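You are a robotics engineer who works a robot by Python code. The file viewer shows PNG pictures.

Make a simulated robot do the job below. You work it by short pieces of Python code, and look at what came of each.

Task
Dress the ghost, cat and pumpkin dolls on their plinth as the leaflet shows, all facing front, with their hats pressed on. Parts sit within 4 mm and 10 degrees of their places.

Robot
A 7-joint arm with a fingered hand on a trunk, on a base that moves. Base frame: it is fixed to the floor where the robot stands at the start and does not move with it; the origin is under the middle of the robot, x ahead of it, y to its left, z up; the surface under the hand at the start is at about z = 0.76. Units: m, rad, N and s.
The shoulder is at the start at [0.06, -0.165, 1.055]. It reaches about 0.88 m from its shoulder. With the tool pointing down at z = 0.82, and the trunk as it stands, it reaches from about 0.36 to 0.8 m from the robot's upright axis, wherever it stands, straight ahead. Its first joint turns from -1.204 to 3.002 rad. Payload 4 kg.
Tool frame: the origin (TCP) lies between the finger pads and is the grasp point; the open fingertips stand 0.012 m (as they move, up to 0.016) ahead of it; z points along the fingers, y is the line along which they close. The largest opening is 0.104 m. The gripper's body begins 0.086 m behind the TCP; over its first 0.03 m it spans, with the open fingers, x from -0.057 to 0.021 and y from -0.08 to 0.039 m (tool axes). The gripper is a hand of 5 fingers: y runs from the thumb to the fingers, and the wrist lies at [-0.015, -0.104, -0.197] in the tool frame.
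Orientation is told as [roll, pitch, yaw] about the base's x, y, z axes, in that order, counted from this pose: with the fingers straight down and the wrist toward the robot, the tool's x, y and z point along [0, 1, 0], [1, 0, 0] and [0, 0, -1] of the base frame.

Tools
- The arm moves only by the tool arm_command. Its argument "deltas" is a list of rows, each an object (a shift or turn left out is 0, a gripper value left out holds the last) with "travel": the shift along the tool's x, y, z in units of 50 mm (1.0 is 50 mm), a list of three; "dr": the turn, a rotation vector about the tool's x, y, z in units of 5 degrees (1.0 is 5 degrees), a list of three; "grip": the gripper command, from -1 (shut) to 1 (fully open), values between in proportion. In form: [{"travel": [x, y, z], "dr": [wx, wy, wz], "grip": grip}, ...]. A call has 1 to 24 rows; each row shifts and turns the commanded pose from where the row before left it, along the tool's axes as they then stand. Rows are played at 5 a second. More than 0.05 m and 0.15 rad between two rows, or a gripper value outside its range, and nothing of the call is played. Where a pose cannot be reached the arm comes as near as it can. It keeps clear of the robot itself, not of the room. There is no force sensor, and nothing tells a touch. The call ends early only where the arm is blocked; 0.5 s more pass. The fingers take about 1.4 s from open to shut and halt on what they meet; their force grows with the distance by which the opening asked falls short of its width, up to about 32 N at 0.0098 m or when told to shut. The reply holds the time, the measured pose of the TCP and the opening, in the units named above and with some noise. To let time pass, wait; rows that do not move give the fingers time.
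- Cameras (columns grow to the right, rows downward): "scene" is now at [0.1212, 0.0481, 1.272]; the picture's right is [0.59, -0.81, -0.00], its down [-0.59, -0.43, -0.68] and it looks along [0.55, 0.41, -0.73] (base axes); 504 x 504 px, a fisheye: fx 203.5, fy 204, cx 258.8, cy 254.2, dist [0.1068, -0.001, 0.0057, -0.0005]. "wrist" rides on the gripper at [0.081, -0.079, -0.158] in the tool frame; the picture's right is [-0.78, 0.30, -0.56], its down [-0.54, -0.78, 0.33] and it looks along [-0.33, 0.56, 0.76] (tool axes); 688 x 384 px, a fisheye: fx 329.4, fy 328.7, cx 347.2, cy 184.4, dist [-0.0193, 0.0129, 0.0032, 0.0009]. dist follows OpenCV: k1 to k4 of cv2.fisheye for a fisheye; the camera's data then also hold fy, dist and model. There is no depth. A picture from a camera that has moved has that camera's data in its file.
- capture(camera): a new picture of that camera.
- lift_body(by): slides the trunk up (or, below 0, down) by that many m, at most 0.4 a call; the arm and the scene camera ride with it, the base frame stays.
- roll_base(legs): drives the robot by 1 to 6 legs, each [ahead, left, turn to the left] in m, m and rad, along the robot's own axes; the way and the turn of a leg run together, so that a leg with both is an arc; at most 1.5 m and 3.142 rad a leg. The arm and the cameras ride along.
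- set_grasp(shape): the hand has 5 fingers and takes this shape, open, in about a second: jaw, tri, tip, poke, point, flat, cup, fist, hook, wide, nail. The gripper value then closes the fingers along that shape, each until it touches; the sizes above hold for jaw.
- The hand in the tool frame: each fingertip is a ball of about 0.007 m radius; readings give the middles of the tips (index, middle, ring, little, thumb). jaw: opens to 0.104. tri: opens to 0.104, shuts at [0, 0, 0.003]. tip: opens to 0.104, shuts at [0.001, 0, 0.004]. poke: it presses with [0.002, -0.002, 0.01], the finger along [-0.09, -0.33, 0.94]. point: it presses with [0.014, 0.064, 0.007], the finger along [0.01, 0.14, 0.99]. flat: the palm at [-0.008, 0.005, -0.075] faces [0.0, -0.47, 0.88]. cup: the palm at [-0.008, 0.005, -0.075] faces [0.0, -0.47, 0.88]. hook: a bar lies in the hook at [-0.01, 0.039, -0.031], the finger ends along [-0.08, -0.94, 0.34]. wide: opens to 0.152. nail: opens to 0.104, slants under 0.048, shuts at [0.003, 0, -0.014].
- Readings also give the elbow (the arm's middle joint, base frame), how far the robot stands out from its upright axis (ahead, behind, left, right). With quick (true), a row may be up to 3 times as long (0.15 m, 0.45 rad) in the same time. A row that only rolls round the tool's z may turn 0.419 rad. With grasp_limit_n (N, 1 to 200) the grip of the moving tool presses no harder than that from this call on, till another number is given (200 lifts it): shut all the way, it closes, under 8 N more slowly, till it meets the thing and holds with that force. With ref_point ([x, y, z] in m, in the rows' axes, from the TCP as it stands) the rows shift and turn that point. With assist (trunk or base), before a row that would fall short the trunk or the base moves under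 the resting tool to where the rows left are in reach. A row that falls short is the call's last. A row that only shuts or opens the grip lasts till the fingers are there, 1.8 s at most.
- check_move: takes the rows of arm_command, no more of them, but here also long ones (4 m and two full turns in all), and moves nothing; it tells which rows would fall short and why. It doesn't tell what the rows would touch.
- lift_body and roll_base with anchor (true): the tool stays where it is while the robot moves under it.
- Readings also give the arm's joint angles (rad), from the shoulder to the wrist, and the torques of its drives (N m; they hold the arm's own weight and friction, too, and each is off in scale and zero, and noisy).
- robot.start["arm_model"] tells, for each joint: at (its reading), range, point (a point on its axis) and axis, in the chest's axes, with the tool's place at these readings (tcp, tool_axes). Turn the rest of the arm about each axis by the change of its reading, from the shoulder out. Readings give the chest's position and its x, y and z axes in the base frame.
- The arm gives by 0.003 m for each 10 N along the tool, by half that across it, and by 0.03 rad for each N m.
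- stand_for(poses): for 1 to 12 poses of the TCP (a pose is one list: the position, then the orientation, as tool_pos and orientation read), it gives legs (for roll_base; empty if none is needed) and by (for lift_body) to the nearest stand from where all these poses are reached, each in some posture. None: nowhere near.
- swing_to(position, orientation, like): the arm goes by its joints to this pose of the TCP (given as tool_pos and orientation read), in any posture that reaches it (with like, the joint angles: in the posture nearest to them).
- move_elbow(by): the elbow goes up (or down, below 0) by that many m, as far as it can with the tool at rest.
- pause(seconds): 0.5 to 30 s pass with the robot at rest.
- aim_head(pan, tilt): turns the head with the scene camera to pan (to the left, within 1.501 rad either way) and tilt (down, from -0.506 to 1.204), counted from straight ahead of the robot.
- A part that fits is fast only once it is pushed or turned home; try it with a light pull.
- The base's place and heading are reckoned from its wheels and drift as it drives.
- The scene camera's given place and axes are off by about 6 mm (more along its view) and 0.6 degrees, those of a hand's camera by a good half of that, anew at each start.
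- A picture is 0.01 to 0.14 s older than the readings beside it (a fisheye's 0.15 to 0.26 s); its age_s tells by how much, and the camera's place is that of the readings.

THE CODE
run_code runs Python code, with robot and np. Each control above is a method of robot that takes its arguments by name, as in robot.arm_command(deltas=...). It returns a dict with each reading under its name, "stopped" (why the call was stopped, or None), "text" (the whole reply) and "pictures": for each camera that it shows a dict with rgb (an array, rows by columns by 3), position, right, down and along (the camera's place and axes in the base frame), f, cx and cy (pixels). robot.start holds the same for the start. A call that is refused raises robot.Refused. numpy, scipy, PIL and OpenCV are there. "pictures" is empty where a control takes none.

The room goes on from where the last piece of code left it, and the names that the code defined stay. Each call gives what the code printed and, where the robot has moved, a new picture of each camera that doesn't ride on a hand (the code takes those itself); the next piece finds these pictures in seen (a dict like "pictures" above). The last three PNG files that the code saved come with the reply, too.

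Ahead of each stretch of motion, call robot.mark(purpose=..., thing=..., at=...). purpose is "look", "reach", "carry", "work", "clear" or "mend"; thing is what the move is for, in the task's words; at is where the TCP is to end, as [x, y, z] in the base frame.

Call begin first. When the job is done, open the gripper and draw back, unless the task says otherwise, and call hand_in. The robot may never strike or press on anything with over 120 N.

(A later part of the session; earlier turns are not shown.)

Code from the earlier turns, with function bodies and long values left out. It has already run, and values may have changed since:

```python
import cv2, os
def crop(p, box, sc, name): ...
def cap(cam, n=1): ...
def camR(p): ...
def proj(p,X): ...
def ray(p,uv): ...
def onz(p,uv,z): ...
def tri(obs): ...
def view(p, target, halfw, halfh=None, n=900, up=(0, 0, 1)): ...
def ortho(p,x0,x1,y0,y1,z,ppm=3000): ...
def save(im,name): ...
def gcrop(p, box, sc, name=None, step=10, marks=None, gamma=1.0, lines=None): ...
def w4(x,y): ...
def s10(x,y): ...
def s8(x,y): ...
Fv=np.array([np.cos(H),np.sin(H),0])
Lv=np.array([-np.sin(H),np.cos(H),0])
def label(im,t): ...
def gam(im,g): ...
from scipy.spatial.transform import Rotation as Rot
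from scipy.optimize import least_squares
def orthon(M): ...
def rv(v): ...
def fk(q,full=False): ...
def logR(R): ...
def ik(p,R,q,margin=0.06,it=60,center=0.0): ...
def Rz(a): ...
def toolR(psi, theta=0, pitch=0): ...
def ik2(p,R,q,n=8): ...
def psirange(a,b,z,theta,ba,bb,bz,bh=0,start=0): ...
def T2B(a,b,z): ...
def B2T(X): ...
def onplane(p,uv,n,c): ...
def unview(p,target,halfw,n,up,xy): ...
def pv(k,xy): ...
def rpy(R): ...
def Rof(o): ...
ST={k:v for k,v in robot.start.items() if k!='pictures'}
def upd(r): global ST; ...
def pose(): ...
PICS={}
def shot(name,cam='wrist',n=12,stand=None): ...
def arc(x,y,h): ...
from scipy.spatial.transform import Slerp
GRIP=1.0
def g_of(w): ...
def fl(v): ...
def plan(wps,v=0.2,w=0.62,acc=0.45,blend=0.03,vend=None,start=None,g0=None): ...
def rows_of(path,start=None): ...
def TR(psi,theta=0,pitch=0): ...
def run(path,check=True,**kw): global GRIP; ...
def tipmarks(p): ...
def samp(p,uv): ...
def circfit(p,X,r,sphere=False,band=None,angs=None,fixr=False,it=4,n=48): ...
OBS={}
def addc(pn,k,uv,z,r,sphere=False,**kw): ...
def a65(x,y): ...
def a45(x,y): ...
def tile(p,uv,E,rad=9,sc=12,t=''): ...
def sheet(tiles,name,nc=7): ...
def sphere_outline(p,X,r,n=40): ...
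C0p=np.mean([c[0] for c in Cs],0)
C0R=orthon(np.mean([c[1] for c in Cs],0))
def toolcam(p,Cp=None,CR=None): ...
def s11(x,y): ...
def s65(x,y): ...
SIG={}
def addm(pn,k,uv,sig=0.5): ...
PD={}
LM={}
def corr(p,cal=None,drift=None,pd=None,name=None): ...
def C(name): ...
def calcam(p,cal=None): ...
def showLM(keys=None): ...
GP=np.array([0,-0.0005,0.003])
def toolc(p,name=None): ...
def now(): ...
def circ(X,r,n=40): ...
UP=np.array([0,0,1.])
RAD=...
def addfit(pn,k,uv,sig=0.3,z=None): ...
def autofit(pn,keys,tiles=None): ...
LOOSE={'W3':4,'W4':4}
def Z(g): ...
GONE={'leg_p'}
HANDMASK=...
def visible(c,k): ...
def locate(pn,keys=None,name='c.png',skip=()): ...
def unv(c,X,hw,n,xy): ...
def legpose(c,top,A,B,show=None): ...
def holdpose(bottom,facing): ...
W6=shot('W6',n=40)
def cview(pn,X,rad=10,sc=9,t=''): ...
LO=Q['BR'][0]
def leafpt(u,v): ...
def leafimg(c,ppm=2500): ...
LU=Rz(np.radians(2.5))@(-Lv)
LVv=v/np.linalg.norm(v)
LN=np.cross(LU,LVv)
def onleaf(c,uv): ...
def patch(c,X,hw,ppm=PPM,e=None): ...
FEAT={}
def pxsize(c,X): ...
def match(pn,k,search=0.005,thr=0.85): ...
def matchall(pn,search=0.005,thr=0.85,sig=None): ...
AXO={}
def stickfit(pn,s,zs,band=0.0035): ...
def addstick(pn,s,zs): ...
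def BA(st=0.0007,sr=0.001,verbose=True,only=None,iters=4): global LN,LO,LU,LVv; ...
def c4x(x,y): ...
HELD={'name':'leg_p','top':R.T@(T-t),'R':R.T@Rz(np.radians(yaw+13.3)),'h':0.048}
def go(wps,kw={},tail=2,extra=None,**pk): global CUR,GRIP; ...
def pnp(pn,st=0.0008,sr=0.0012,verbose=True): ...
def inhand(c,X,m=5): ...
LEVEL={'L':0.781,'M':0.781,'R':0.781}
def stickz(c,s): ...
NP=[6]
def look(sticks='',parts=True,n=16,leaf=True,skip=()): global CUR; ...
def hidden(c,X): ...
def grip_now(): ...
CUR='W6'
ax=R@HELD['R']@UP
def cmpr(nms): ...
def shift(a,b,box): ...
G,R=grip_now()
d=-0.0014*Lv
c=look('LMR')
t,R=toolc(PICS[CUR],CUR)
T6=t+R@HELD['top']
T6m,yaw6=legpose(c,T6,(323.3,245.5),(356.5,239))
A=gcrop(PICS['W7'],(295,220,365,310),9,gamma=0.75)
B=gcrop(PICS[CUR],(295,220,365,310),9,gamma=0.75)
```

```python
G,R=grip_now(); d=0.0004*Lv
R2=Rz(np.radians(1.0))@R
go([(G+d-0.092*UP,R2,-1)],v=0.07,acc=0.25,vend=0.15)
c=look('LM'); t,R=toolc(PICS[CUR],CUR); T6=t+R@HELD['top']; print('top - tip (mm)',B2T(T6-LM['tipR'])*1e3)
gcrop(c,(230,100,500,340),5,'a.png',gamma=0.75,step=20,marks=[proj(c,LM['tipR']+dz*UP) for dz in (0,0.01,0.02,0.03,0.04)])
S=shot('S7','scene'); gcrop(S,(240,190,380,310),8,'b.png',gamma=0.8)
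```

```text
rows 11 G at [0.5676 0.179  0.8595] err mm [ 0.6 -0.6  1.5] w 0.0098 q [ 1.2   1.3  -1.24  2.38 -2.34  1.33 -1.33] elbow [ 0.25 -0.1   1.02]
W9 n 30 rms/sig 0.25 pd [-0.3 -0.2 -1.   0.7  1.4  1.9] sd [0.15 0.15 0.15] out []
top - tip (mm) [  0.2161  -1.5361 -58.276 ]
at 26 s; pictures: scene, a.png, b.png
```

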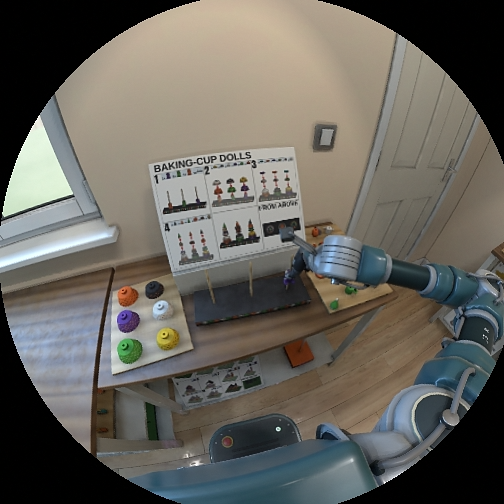

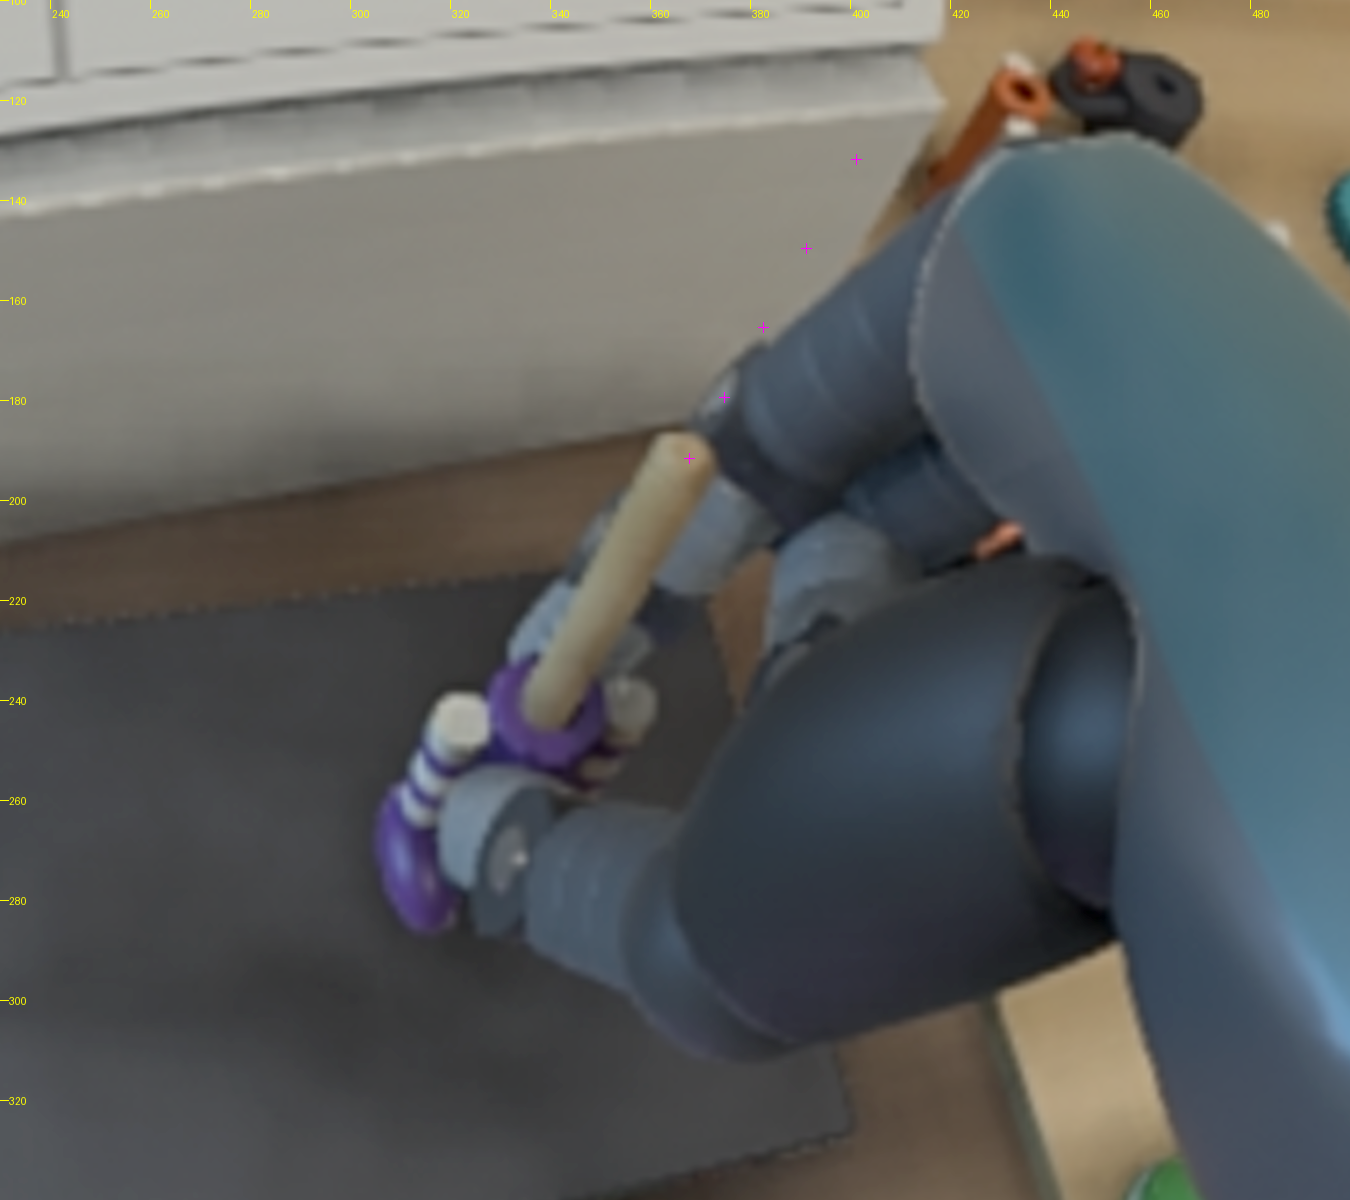

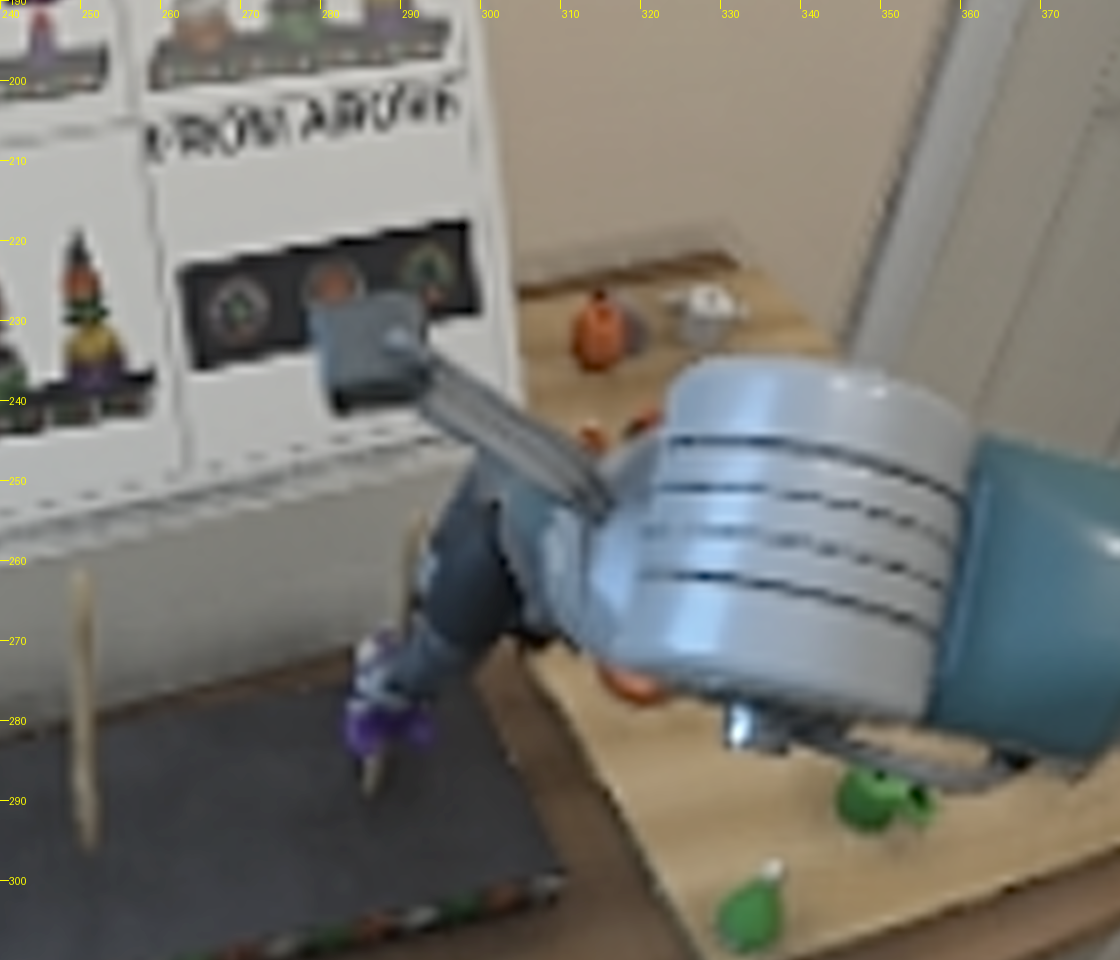

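```python
def handsph(w):
    h=w/2; S=[]
    def seg(a,b,ra,rb,n):
        for t in np.linspace(0,1,n): S.append(list(np.array(a)*(1-t)+np.array(b)*t)+[ra*(1-t)+rb*t])
    tip=(0,h+0.007,0.003); dip=(0.002,0.015+0.85*h,-0.012); pip=(0.006,0.026+0.5*h,-0.033); mcp=(0.011,0.022,-0.074)
    seg(tip,dip,0.0072,0.0085,3); seg(dip,pip,0.0085,0.0095,3); seg(pip,mcp,0.0095,0.013,4)
    tip=(0,-h-0.008,0.003); ip=(0,-0.016-0.8*h,-0.02); mc=(0.001,-0.028-0.45*h,-0.05); bs=(0.003,-0.032,-0.088)
    seg(tip,ip,0.008,0.0105,4); seg(ip,mc,0.0105,0.014,4); seg(mc,bs,0.016,0.018,3)
    for x,dz in [(-0.011,0),(-0.028,-0.005),(-0.045,-0.015)]:
        seg((x,0.024,-0.076+dz/2),(x,0.028,-0.034+dz),0.012,0.010,4); seg((x,0.028,-0.034+dz),(x,0.004,-0.028+dz),0.010,0.009,3); S.append([x,-0.004,-0.047+dz,0.008])
    for x in (0.004,-0.017,-0.039): seg((x,0.014,-0.085),(x,-0.045,-0.122),0.017,0.019,4)
    seg((-0.015,-0.062,-0.142),(-0.015,-0.085,-0.172),0.04,0.042,2); S.append([-0.015,-0.104,-0.197,0.062])
    cc=C0p-0.012*C0R[:,2]; S.append(list(cc)+[0.024]); seg(cc,(0.02,-0.075,-0.155),0.012,0.012,4)
    return np.array(S)
c=C('W9'); t,R=toolc(PICS['W9'],'W9'); HS=handsph(0.012); Xs=HS[:,:3]@R.T+t; cs=C('S7')
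gcrop(cs,(240,190,380,310),8,'b.png',gamma=0.8,lines=[(sphere_outline(cs,X,r),(255,255,0)) for X,r in zip(Xs,HS[:,3])])
gcrop(c,(280,100,688,384),3.3,'a.png',step=0,gamma=0.8,lines=[(sphere_outline(c,X,r),(255,255,0)) for X,r in list(zip(Xs,HS[:,3]))[:-6]])
cs=C('S3'); t,R=toolc(PICS['W2'],'W2'); HS=handsph(0.102); Xs=HS[:,:3]@R.T+t
gcrop(cs,(360,140,490,260),8,'c.png',gamma=0.8,lines=[(sphere_outline(cs,X,r),(255,255,0)) for X,r in zip(Xs,HS[:,3])])
```

```text
at 26 s; pictures: b.png, a.png, c.png
```

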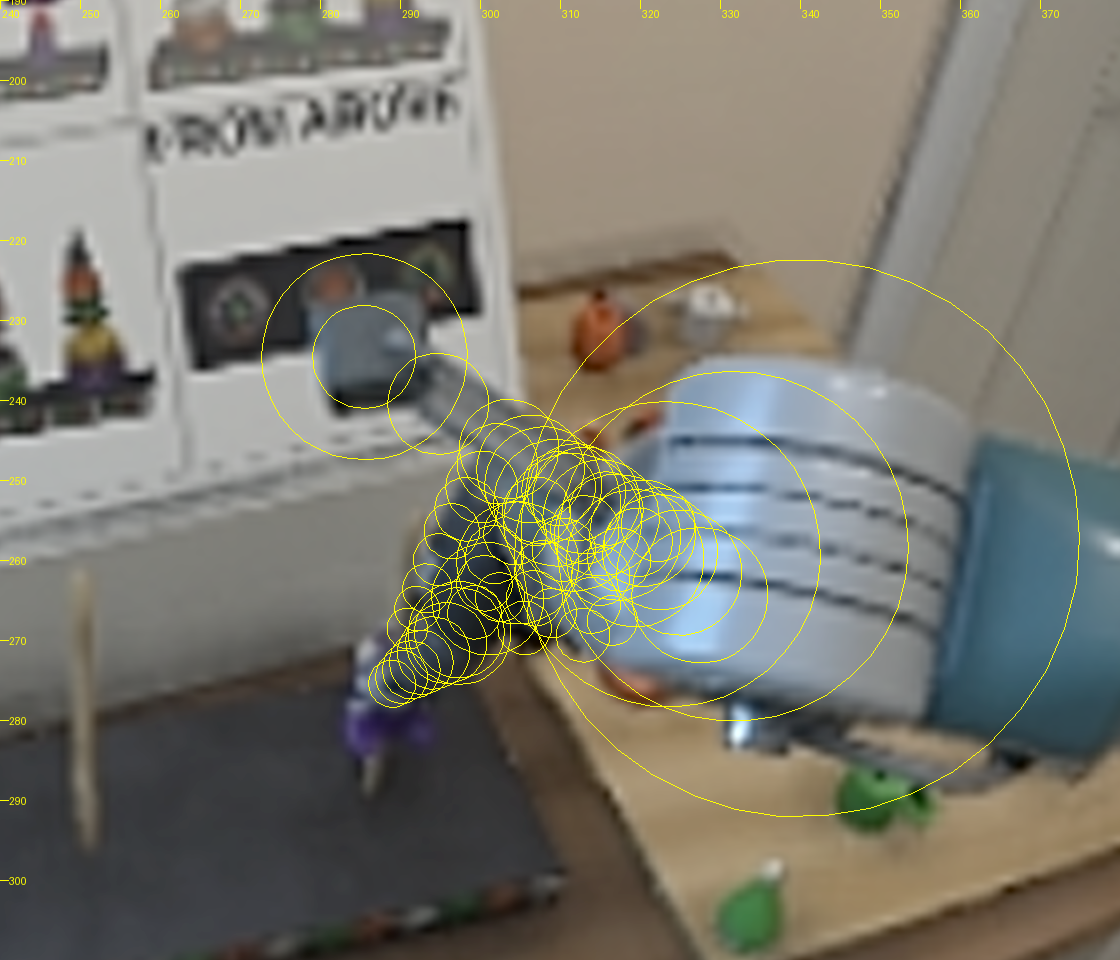

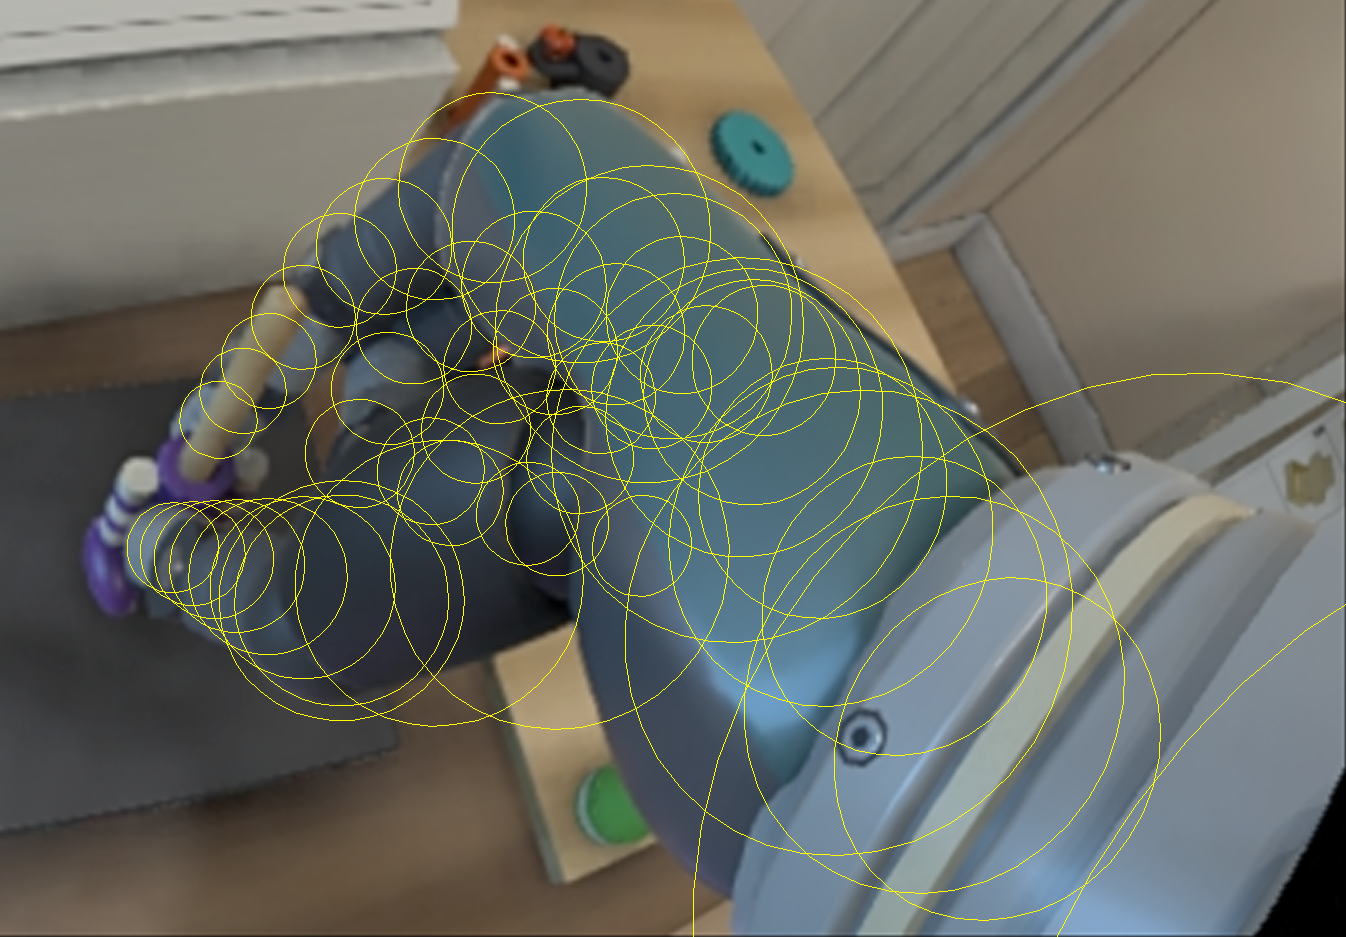

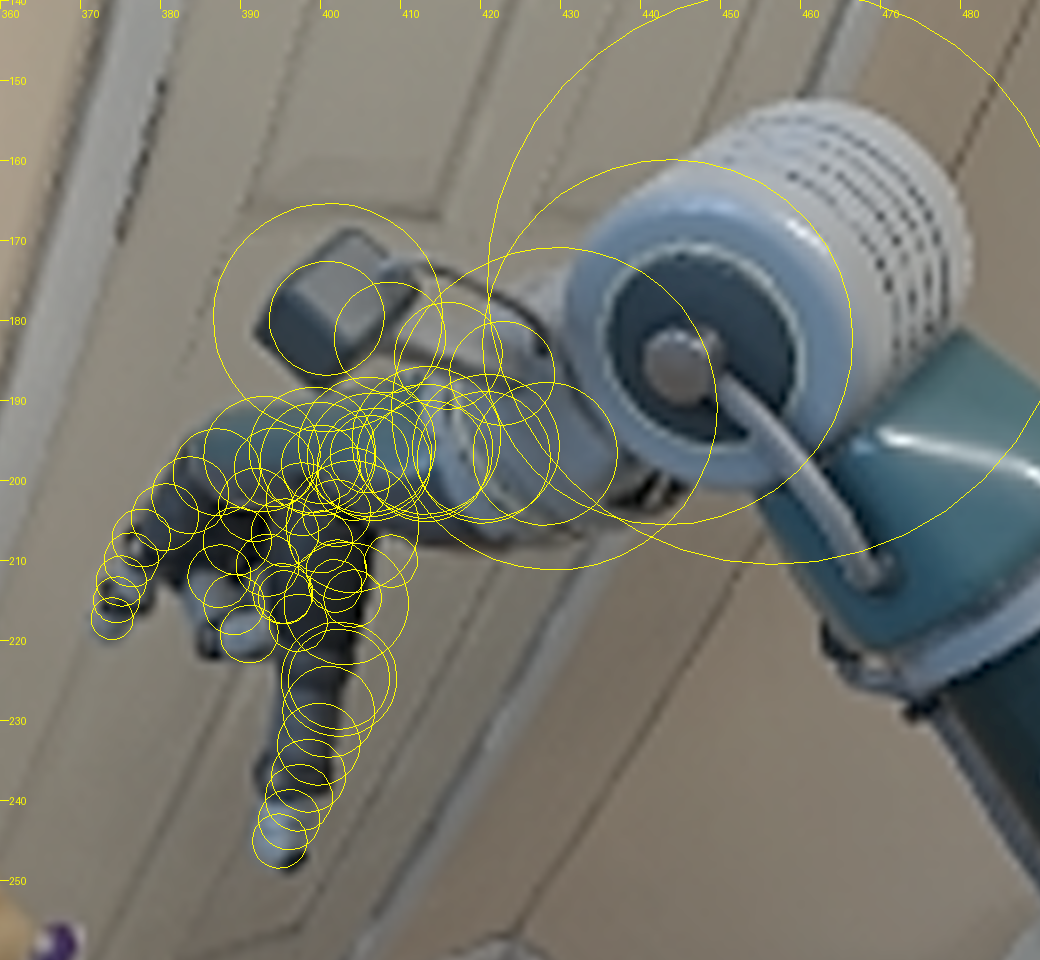

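```python
_hs=handsph
def handsph(w):
    S=_hs(w); S[-5,3]=0.02; S[-6,3]=0.058
    return np.vstack([S,[[-0.015,-0.052,-0.128,0.034],[-0.015,-0.04,-0.105,0.024]]])
PR={'col':0.019,'hat':0.012,'tor':0.025,'hea':0.021,'leg':0.016,'cup':0.036}
STACK={'L':[],'M':[],'R':[]}   # (radius, top z)
def sdcyl(X,c,r,ztop):
    d=np.hypot(X[:,0]-c[0],X[:,1]-c[1])-r; h=X[:,2]-ztop
    return np.minimum(np.maximum(d,h),0)+np.hypot(np.maximum(d,0),np.maximum(h,0))
def sdhalf(D):
    D=np.stack(D,1); return np.minimum(D.max(1),0)+np.linalg.norm(np.maximum(D,0),axis=1)
def obstacles(X,ignore=()):
    Y=X-LO; u=Y@LU; back=np.cross(UP,LU); a=Y@back; T=B2T(X); D={}
    D['table']=X[:,2]-0.766
    D['plinth']=sdhalf([np.abs(T[:,0]-0.571)-0.06,np.abs(T[:,1]-0.291)-0.172,X[:,2]-0.781])
    D['box']=sdhalf([u-0.014,-0.42-u,-0.037-a,X[:,2]-0.858])
    D['leaflet']=sdhalf([u-0.014,-0.42-u,Y@LN,Y@LVv-0.28,-0.03-a])
    D['wall']=0.872-0.058*(T[:,1]-0.09)-T[:,0]
    for s in 'LMR':
        D['stick'+s]=sdcyl(X,LM['tip'+s],0.003,0.927)
        for i,(r,z) in enumerate(STACK[s]): D['doll%s%d'%(s,i)]=sdcyl(X,LM['tip'+s],r,z)
    for k in LM:
        if k[:3] in PR and k not in GONE:
            if k[:3]=='cup': D[k]=np.minimum(sdcyl(X,LM[k],0.036,LM[k][2]-0.02),np.minimum(sdcyl(X,LM[k],0.025,LM[k][2]-0.008),sdcyl(X,LM[k],0.008,LM[k][2])))
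            else: D[k]=sdcyl(X,LM[k],PR[k[:3]],LM[k][2]+(0.004 if k[:3] in('hat','hea') else 0))
    return {k:v for k,v in D.items() if not any(k.startswith(i) for i in ignore)}
def clear(path,ignore=(),held=None,lim=0.02,w=None,verbose=True):
    best={}
    P=[path[0]]
    for a,b in zip(path[:-1],path[1:]):
        rr=logR(a[1].T@b[1])
        for s in (0.33,0.67,1): P.append((a[0]+s*(b[0]-a[0]),a[1]@rv(s*rr),a[2]+s*(b[2]-a[2])))
    for i,(p,R,g) in enumerate(P):
        S=handsph(max((g+1)*0.052,w or 0.012))
        if held is not None: S=np.vstack([S,held])
        X=S[:,:3]@R.T+p
        for k,d in obstacles(X,ignore).items():
            d=d-S[:,3]; j=d.argmin()
            if k not in best or d[j]<best[k][0]: best[k]=(d[j],i/3,j)
    out={k:(round(v[0]*1e3),round(v[1],1),int(v[2])) for k,v in sorted(best.items(),key=lambda kv:kv[1][0]) if v[0]<lim}
    if verbose: print('clearance mm,row,sphere:',out)
    return out
def dry(wps,ignore=(),held=None,w=None,start=None,**pk):
    st=start or (toolc(PICS[CUR],CUR) if CUR else now())
    path=plan([(np.array(g)-R@GP,R,gr) for g,R,gr in wps],start=st,**pk); out=clear([(st[0],st[1],path[0][2])]+path,ignore,held,w=w)
    if start is None: print(len(path),'rows;',robot.check_move(deltas=rows_of(path,start=st)[:24])['text'].split('\nfingertips')[0])
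    return out
print('box corners',[(np.round((X-LO)@LU,3),np.round((X-LO)@np.cross(UP,LU),3)) for X in (onz(C('W0'),(164,141),0.76),onz(C('W6'),(58,283),0.765))])
print('wall',[B2T(onz(C('W4c'),uv,0.76)) for uv in [(132,33),(335,35)]])
c=C('W9'); addstick('W9','R',[0.885,0.895,0.905]); addm('W9','tipR',(230+681/5,100+460/5),0.6); BA(only=['W9']); showLM(['tipR','baseR'])
G,R=grip_now(); t=G-R@GP; top=t+R@HELD['top']; dz=LM['baseR'][2]+0.0485-top[2]; print(dz)
wp=[(G+dz*UP+0.0003*Lv,R,-1)]; dry(wp)
go(wp,v=0.05,vend=0.06,tail=1,extra=[-1,g_of(0.03)])
c=look('LM'); gcrop(c,(280,170,400,310),7,'a.png',gamma=0.75,step=20)
```

```text
box corners [(np.float64(0.013), np.float64(-0.033)), (np.float64(-0.408), np.float64(-0.031))]
wall [array([0.8767, 0.0918, 0.76  ]), array([ 0.8864, -0.1724,  0.76  ])]
cost 126.8 dof 836 wrist [-0.1  0.  -1.5  2.3  4.8 -0. ] +- [0.4 0.4 1.1 0.9 1.1 1.6]
scene [-3.7  0.6 -1.4 -2.8  9.5 -5.9] drift {0: array([-0.7, -0.2, -2.8])}
W9 33 rms/sig 0.38 [-0.  -0.2 -0.8  0.   0.6  1. ] []
tipR [0.5682 0.1801 0.9231] [0.6 0.5 1.2]
baseR [0.5682 0.1801 0.7814] [0.6 0.5 1.5]
-0.03530224940749316
clearance mm,row,sphere: {'stickR': (3, 0.0, 10)}
3 rows; every row is in reach
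rows 9 G at [0.5673 0.1782 0.8238] err mm [-0.2 -1.1  0.4] w 0.0284 q [ 1.12  1.3  -1.28  2.36 -2.46  1.27 -1.29] elbow [ 0.25 -0.1   1.01]
W10 n 22 rms/sig 0.30 pd [ 0.4  0.4 -0.6  0.5  0.2 -0.2] sd [0.14 0.17 0.16] out []
at 30 s; pictures: scene, a.png
```

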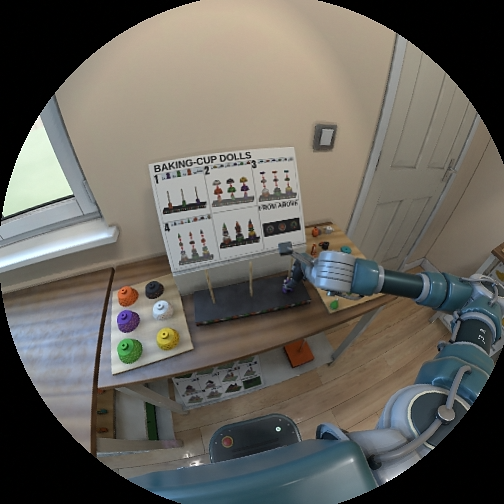

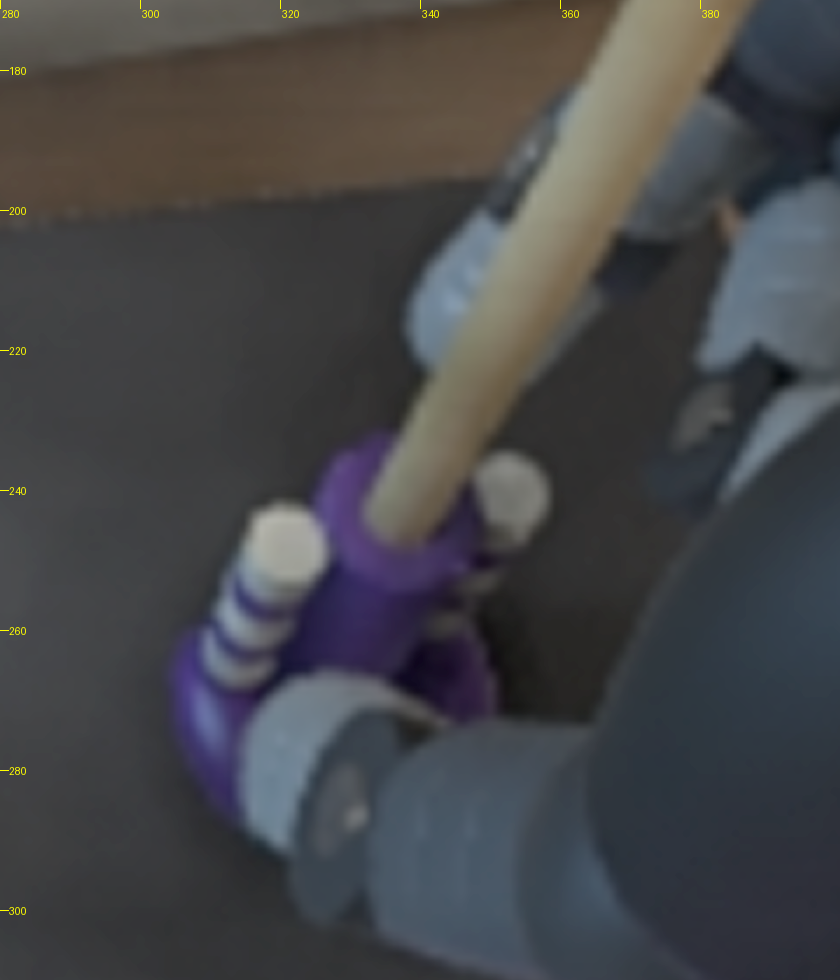

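```python
def legyaw(c,top,A,B,show=None):
    L=[]; P=[]
    for uv in (A,B):
        X,r2,s2,E2=circfit(c,onz(c,uv,top[2]-0.002),0.0034,band=0.0012); P.append(X); L.append((E2,(255,255,0)))
    d=B2T(P[1]-P[0]); yaw=np.degrees(np.arctan2(d[1],d[0]))-90
    print('mid-top',np.round(B2T((P[0]+P[1])/2-top)*1e3,2),'span',round(np.linalg.norm(d)*1e3,2),'facing',round(yaw%360,1))
    if show: u=proj(c,top); gcrop(c,(u[0]-45,u[1]-35,u[0]+45,u[1]+55),9,show,gamma=0.75,lines=L)
    return yaw%360
top=LM['baseR']+0.048*UP
legyaw(c,top,(321,248),(353,240.7),'a.png')
c9=C('W9'); t,R=toolc(PICS['W9'],'W9'); legyaw(c9,t+R@HELD['top'],(322.5,244.5),(355.5,241))
d=B2T(LM['tipL']-LM['tipR']); print('front',np.degrees(np.arctan2(d[1],d[0]))+90)
```

```text
mid-top [-0.3   0.73 -2.  ] span 20.16 facing 183.6
mid-top [-0.04  1.31 -2.  ] span 20.28 facing 175.4
front 178.24375377232337
at 30 s; pictures: a.png
```

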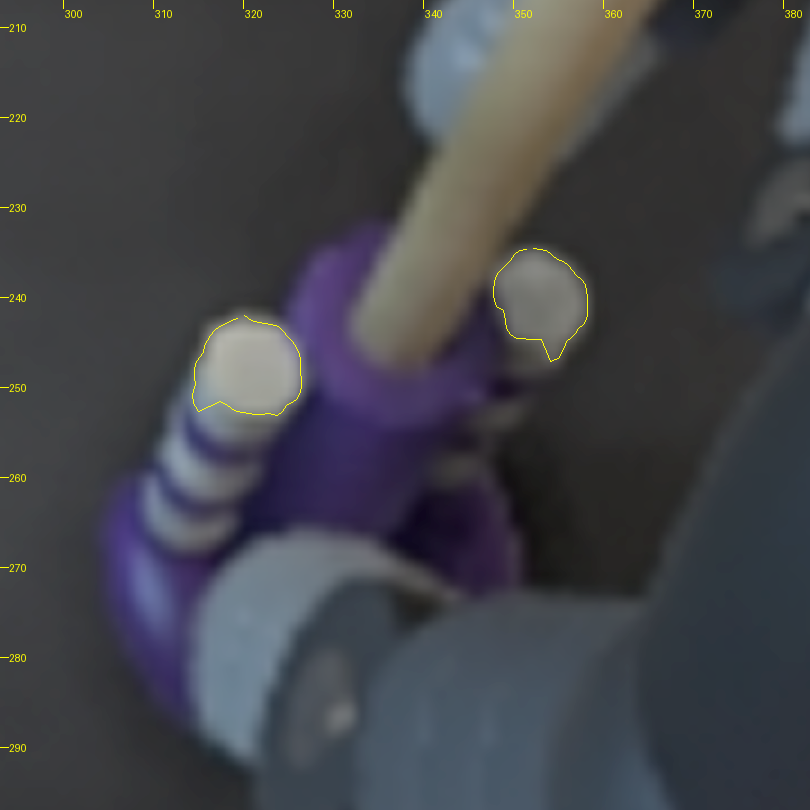

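```python
FRONT=178.25
STACK['R']=[(0.016,0.829)]; LEVEL['R']=0.829
Y={}
for k,A,B in [('leg_o',(116,116),(131.5,96.5)),('leg_g',(120.5,53),(135.5,60))]:
    c=C('W4c'); Y[k]=legyaw(c,LM[k],A,B)
for k,A,B in [('leg_o',a65(113,675),a65(192,565)),('leg_g',a65(102,279),a65(187,318))]:
    legyaw(C('W3'),LM[k],A,B)
showLM(['leg_o','leg_g'])
def static(G,R,w,ignore=(),held=None,lim=0.02):
    return clear([(G-R@GP,R,g_of(w))],ignore,held,lim,verbose=False)
def reach(G,R,q=None):
    ca=orthon(np.array(ST['chest axes']).T); q,e=ik2(ca.T@(G-R@GP-ST['chest position']),ca.T@R,ST['joint angles'] if q is None else q,25); return q.round(2),round(e,3)
for k,s,f,cands in [('leg_o','L',247.4,[(-22.6,22),(-22.6,18),(-75,22),(-75,32)]),('leg_g','M',153,[(-5,20),(-27,20),(-27,26),(-40,20),(-40,28),(-55,30)])]:
    for ps,th in cands:
        G=LM[k]-0.007*UP; R=TR(ps,th); pp=ps+FRONT-f; Gp=LM['base'+s]+0.041*UP; Rp=TR(pp,th)
        print(k,ps,th,static(G,R,0.036,[k]),reach(G,R),'| place',round(pp),static(Gp,Rp,0.03,['leg']),reach(Gp,Rp))
```

```text
mid-top [-5.01 -3.83 -2.  ] span 20.65 facing 246.5
mid-top [-5.83 -3.19 -2.  ] span 22.22 facing 151.6
mid-top [ 0.22 -0.03 -2.  ] span 20.73 facing 247.4
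mid-top [ 0.01  0.24 -2.  ] span 20.85 facing 152.4
leg_o [0.7024 0.0247 0.8121] [0.7 0.6 1.2]
leg_g [0.7664 0.0441 0.8121] [0.8 0.6 1.2]
leg_o -22.6 22 {'hat_k': (15, 0.0, 43)} (array([ 1.17,  1.25, -1.27,  1.6 , -1.93,  0.79, -2.2 ]), np.float64(0.0)) | place -92 {'stickL': (10, 0.0, 27)} (array([ 1.83,  0.06, -1.99,  1.78, -1.65,  1.82,  0.23]), np.float64(0.0))
leg_o -22.6 18 {'hat_k': (19, 0.0, 43)} (array([ 1.2 ,  1.23, -1.29,  1.61, -1.99,  0.86, -2.18]), np.float64(0.0)) | place -92 {'stickL': (7, 0.0, 46)} (array([ 1.83,  0.07, -1.98,  1.75, -1.61,  1.82,  0.16]), np.float64(0.0))
leg_o -75 22 {'box': (13, 0.0, 18), 'leaflet': (13, 0.0, 18), 'tor_k': (16, 0.0, 0), 'hat_k': (17, 0.0, 32)} (array([ 1.28,  1.07, -1.4 ,  1.72, -2.46,  1.47, -1.01]), np.float64(0.0)) | place -144 {'stickL': (10, 0.0, 27)} (array([ 1.76, -0.07, -2.01,  1.27, -1.15,  1.94,  0.72]), np.float64(0.0))
leg_o -75 32 {'hat_k': (9, 0.0, 32), 'box': (15, 0.0, 18), 'leaflet': (15, 0.0, 18), 'tor_k': (16, 0.0, 0)} (array([ 1.16,  1.14, -1.32,  1.82, -2.59,  1.35, -0.87]), np.float64(0.0)) | place -144 {'stickL': (11, 0.0, 10)} (array([ 1.79, -0.16, -2.11,  1.26, -1.15,  1.95,  0.81]), np.float64(0.0))
leg_g -5 20 {'head_k': (4, 0.0, 0), 'leg_o': (14, 0.0, 12)} (array([ 1.26,  1.01, -1.27,  1.2 , -1.58,  0.84, -2.85]), np.float64(0.0)) | place 20 {'stickR': (1, 0.0, 56), 'stickM': (9, 0.0, 27), 'box': (17, 0.0, 40)} (array([ 1.24,  1.11, -1.34,  2.12, -1.9 ,  0.88, -2.34]), np.float64(0.0))
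leg_g -27 20 {'head_k': (2, 0.0, 0), 'leaflet': (18, 0.0, 60), 'leg_o': (20, 0.0, 13)} (array([ 1.28,  1.05, -1.34,  1.4 , -2.03,  0.86, -2.1 ]), np.float64(0.0)) | place -2 {'stickM': (9, 0.0, 27), 'stickR': (19, 0.0, 54)} (array([ 1.19,  1.08, -1.31,  2.26, -2.28,  1.11, -1.74]), np.float64(0.0))
leg_g -27 26 {'head_k': (2, 0.0, 0), 'leg_o': (18, 0.0, 13)} (array([ 1.24,  1.08, -1.31,  1.4 , -1.95,  0.77, -2.12]), np.float64(0.0)) | place -2 {'stickR': (11, 0.0, 54), 'stickM': (11, 0.0, 10)} (array([ 1.13,  1.13, -1.28,  2.25, -2.26,  0.98, -1.74]), np.float64(0.0))
leg_g -40 20 {'head_k': (4, 0.0, 0), 'leaflet': (4, 0.0, 60), 'box': (17, 0.0, 18)} (array([ 1.28,  1.03, -1.34,  1.47, -2.24,  1.  , -1.75]), np.float64(0.0)) | place -15 {'stickM': (9, 0.0, 27)} (array([ 1.21,  1.02, -1.35,  2.31, -2.42,  1.3 , -1.45]), np.float64(0.0))
leg_g -40 28 {'head_k': (4, 0.0, 0), 'box': (19, 0.0, 10), 'leaflet': (19, 0.0, 10), 'leg_o': (19, 0.0, 43)} (array([ 1.21,  1.08, -1.29,  1.49, -2.22,  0.86, -1.7 ]), np.float64(0.0)) | place -15 {'stickM': (11, 0.0, 10), 'stickR': (12, 0.0, 37)} (array([ 1.09,  1.1 , -1.27,  2.32, -2.46,  1.14, -1.42]), np.float64(0.0))
leg_g -55 30 {'leg_o': (5, 0.0, 43), 'head_k': (9, 0.0, 0), 'leaflet': (11, 0.0, 60), 'box': (12, 0.0, 18)} (array([ 1.2 ,  1.05, -1.3 ,  1.57, -2.44,  1.04, -1.31]), np.float64(0.0)) | place -30 {'stickM': (11, 0.0, 10), 'stickR': (16, 0.0, 37), 'dollR0': (19, 0.0, 40)} (array([ 1.12,  1.02, -1.34,  2.38, -2.61,  1.38, -1.08]), np.float64(0.0))
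at 30 s; pictures: none, as the robot has not moved
```

```python
G,R=grip_now(); Rg=TR(-22.6,22); Gg=LM['leg_o']-0.008*UP
wp=[(G-0.03*R[:,2]-0.01*R[:,0],R,g_of(0.036)),(T2B(0.575,0.08,0.885),Slerp([0,1],Rot.from_matrix([R,Rg]))(0.6).as_matrix(),g_of(0.044)),(Gg+0.06*UP-0.03*Fv,Rg,None),(Gg+0.035*UP,Rg,None),(Gg+0.010*UP,Rg,None)]
dry(wp,blend=0.02,vend=0.2)
robot.mark(purpose='reach',thing='orange legs',at=fl(Gg))
go(wp,blend=0.02,vend=0.2)
def rel(X):
    G,R=grip_now(); y=R[:,1].copy(); y[2]=0; y/=np.linalg.norm(y); x=np.cross(UP,y); d=X-G; return np.round(np.array([d@x,d@y,d[2]])*1e3,1)
def tips(c):
    t,R=toolc(PICS[CUR],CUR); ft=np.array(ST['fingertips'])@R.T+t
    return [(sphere_outline(c,ft[0],0.007),(255,255,0)),(sphere_outline(c,ft[4],0.007),(255,255,0))]
c=look(); sheet(look.tiles,'b.png'); print(rel(LM['leg_o']))
gcrop(c,(200,120,440,330),5,'a.png',gamma=0.75,step=20,lines=tips(c)+[(proj(c,circ(LM['leg_o'],0.0033)),(0,255,255))])
```

```text
clearance mm,row,sphere: {'dollR0': (-1, 0.0, 10), 'leg_o': (6, 11.0, 10), 'stickR': (12, 0.0, 10)}
11 rows; every row is in reach
rows 13 G at [0.7028 0.0237 0.816 ] err mm [ 0.4 -1.   1.9] w 0.0416 q [ 1.18  1.26 -1.26  1.63 -1.95  0.82 -2.17] elbow [ 0.26 -0.1   1.01]
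W11 n 5 rms/sig 0.47 pd [-0.4 -0.1 -2.  -0.1  0.2  0.5] sd [0.16 0.18 0.17] out []
[ 1.  -0.4 -1.9]
at 32 s; pictures: scene, b.png, a.png
```

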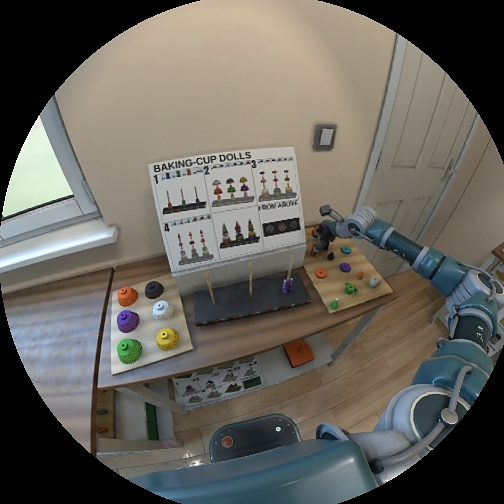

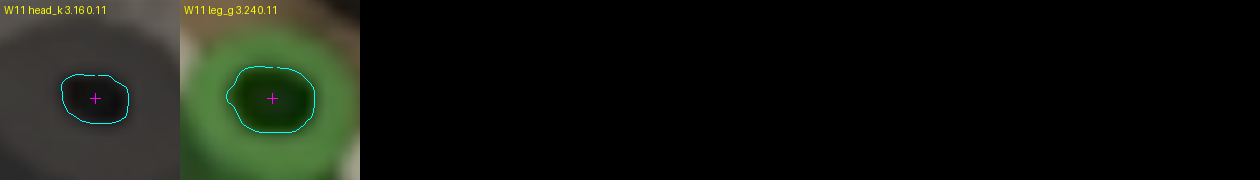

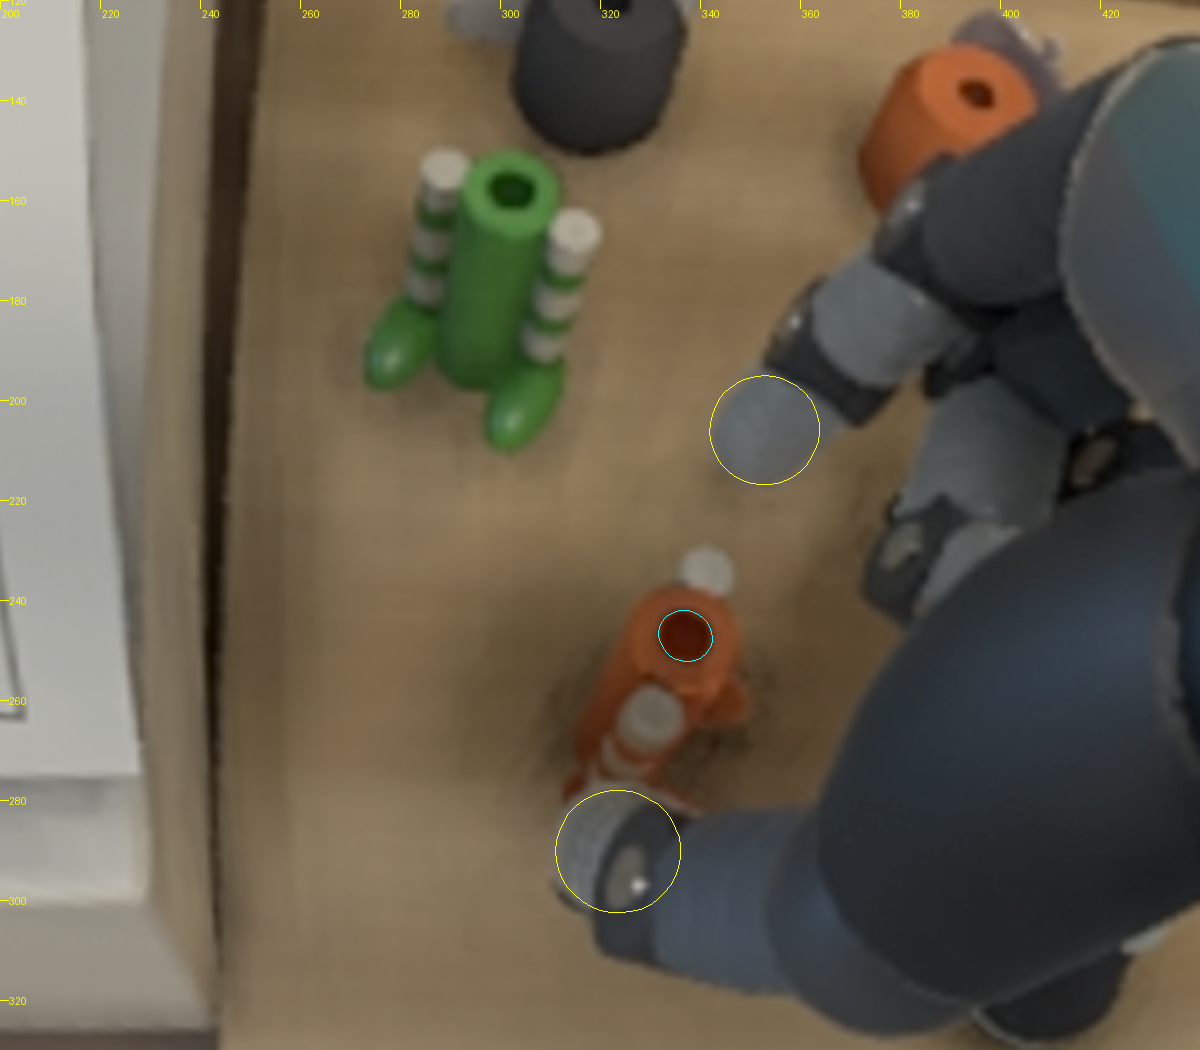

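```python
GP=np.array([0.0003,0.0004,0.003])
def inhand(c,X,m=5):
    uv=proj(c,X)
    if not(4<uv[0]<683 and 4<uv[1]<379) or np.hypot(uv[0]-347,uv[1]-184)>366: return True
    S=handsph(max(c['st']['width'],0.01)+0.003); S=np.delete(S,np.arange(len(S)-8,len(S)-2),0)
    ct=calcam(c); d=ray(ct,uv); v=S[:,:3]-ct['position']; dist=np.linalg.norm(v,axis=1)
    ang=np.arccos(np.clip(v@d/dist,-1,1))-np.arcsin(np.minimum(S[:,3]/dist,1))
    if ang.min()*c['f']<m: return True
    if uv[0]>500 and uv[1]>235: return True
    if HELD is not None:
        v=HELD['top']-0.5*HELD['h']*(HELD['R']@UP)-ct['position']; dist=np.linalg.norm(v)
        if (np.arccos(v@d/dist)-np.arcsin(HELD.get('r',0.022)/dist))*c['f']<m: return True
    return False
def visible(c,k):
    d=LM[k]-c['position']; return (not inhand(c,LM[k],3)) and -d[2]/np.linalg.norm(d)>0.4 and np.linalg.norm(d)<0.48
HELD=None
addfit(CUR,'leg_o',proj(c,LM['leg_o'])); addfit(CUR,'head_o',(395.3,138.5)); BA(only=[CUR]); c=C(CUR)
Y['leg_o']=legyaw(c,LM['leg_o'],(330,263.5),(341.3,234.3)); Y['leg_g']=legyaw(c,LM['leg_g'],(289,153.7),(315,166))
print(rel(LM['leg_o']))
Rg=TR(Y['leg_o']-270,22); Gg=LM['leg_o']-0.008*UP
go([(Gg,Rg,g_of(0.038))],v=0.05,extra=[-1],tail=1)
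GONE.add('leg_o'); c=look(); print(rel(LM['leg_o']),ST['fingertips'][0],ST['fingertips'][4])
gcrop(c,(280,190,400,310),8,'a.png',gamma=0.75,lines=tips(c)+[(proj(c,circ(LM['leg_o'],0.0033)),(0,255,255))])
```

```text
cost 138.8 dof 894 wrist [-0.1  0.1 -1.5  2.5  4.7 -0.1] +- [0.4 0.4 1.1 0.8 1.  1.5]
scene [-3.5  0.5 -1.3 -2.6  9.3 -6.1] drift {0: array([-0.7, -0.2, -2.8])}
W11 7 rms/sig 0.26 [-0.5 -0.2 -1.5 -0.2  0.2  0.4] []
mid-top [-0.19  0.14 -2.  ] span 20.48 facing 246.0
mid-top [-0.11 -0.05 -2.  ] span 19.89 facing 152.9
[ 0.7 -1.3 -2. ]
rows 4 G at [0.7016 0.0245 0.8054] err mm [-0.6 -0.2  0.7] w 0.0228 q [ 1.16  1.26 -1.26  1.63 -1.98  0.8  -2.14] elbow [ 0.26 -0.1   1.01]
W12 n 5 rms/sig 0.33 pd [ 0.1 -0.1 -0.4  0.3 -0.2  0.7] sd [0.15 0.21 0.2 ] out []
[0.4 0.3 7.7] [0.0001, 0.0165, 0.0038] [0.0009, -0.0197, 0.0028]
at 34 s; pictures: scene, a.png
```

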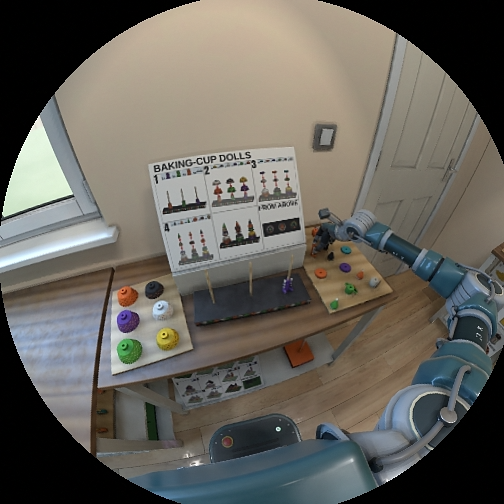

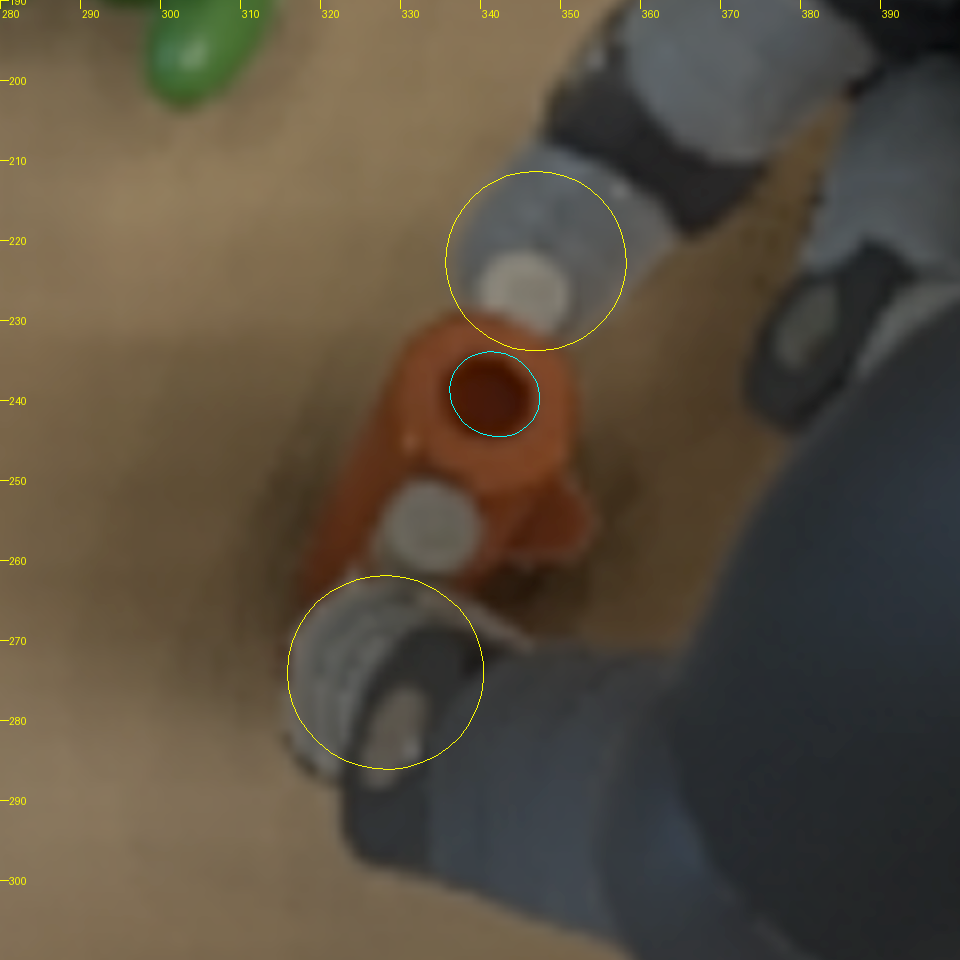

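```python
def sethold(name,T,yaw,h,r=0.022):
    global HELD
    t,R=toolc(PICS[CUR],CUR); HELD={'name':name,'top':R.T@(T-t),'R':R.T@Rz(np.radians(yaw+13.3)),'h':h,'r':r,'pic':CUR}; print('held top in tool',HELD['top'])
def heldsph(r,zs):
    ax=HELD['R']@UP; return np.array([list(HELD['top']-z*ax)+[r] for z in zs])
def mix(Ra,Rb,s): return Slerp([0,1],Rot.from_matrix([Ra,Rb]))(s).as_matrix()
T,yaw=legpose(c,LM['leg_o'],(334,255.7),(345.5,226.3))
sethold('leg_o',T,yaw,0.048)
G0,R=grip_now(); Gp,Rp=holdpose(LM['tipL']+0.009*UP,FRONT)
wp=[(G0+0.055*UP,R,-1),(T2B(0.60,0.08,0.975),mix(R,Rp,0.25),-1),(T2B(0.565,0.20,0.995),mix(R,Rp,0.55),-1),(Gp+0.014*UP-0.04*Lv,Rp,-1),(Gp+0.012*UP,Rp,-1),(Gp,Rp,-1)]
dry(wp,held=heldsph(0.014,[0.012,0.035]),w=0.026,vend=0.2,blend=0.025)
robot.mark(purpose='carry',thing='orange legs',at=fl(holdpose(LM['baseL'],FRONT)[0]))
go(wp,vend=0.2,blend=0.025,tail=3)
c=look('LMR'); t,R=toolc(PICS[CUR],CUR); T6=t+R@HELD['top']; T6m,yaw6=legpose(c,T6,(334,255.7),(345.5,226.3))
ax=R@HELD['R']@UP; print('axis',B2T(ax),'bottom - tip (mm)',B2T(T6m-HELD['h']*ax-LM['tipL'])*1e3)
A=gcrop(PICS[HELD['pic']],(300,210,370,310),9,gamma=0.65); B=gcrop(c,(300,210,370,310),9,gamma=0.75)
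save(np.hstack([A,B]),'a.png'); gcrop(c,(0,0,688,384),2,'b.png',step=50,marks=[proj(c,LM[k]) for k in LM if k[:2] in('ti','ba','pl')])
```

```text
hole [0.702  0.0253 0.8127] mid-hole [-0.01  0.08 -2.  ] span 20.18 facing 244.6
held top in tool [ 0.004   0.0002 -0.0038]
clearance mm,row,sphere: {'table': (-2, 0.0, 68), 'stickL': (4, 18.0, 68), 'hat_k': (14, 0.0, 43)}
18 rows; every row is in reach
rows 21 G at [0.5721 0.4    0.9715] err mm [-1.9 -0.1 -1.1] w 0.0216 q [ 2.25  0.08 -1.96  1.79 -1.34  1.8   0.03] elbow [0.42 0.21 1.26]
W13 n 35 rms/sig 0.36 pd [1.2 1.8 0.9 2.3 1.7 0.5] sd [0.24 0.16 0.17] out []
hole [0.5757 0.4019 0.9799] mid-hole [ 0.04 -0.17 -2.  ] span 20.34 facing 181.3
axis [-0.0083 -0.0007  1.    ] bottom - tip (mm) [1.1798 1.5152 8.6004]
at 39 s; pictures: scene, a.png, b.png
```

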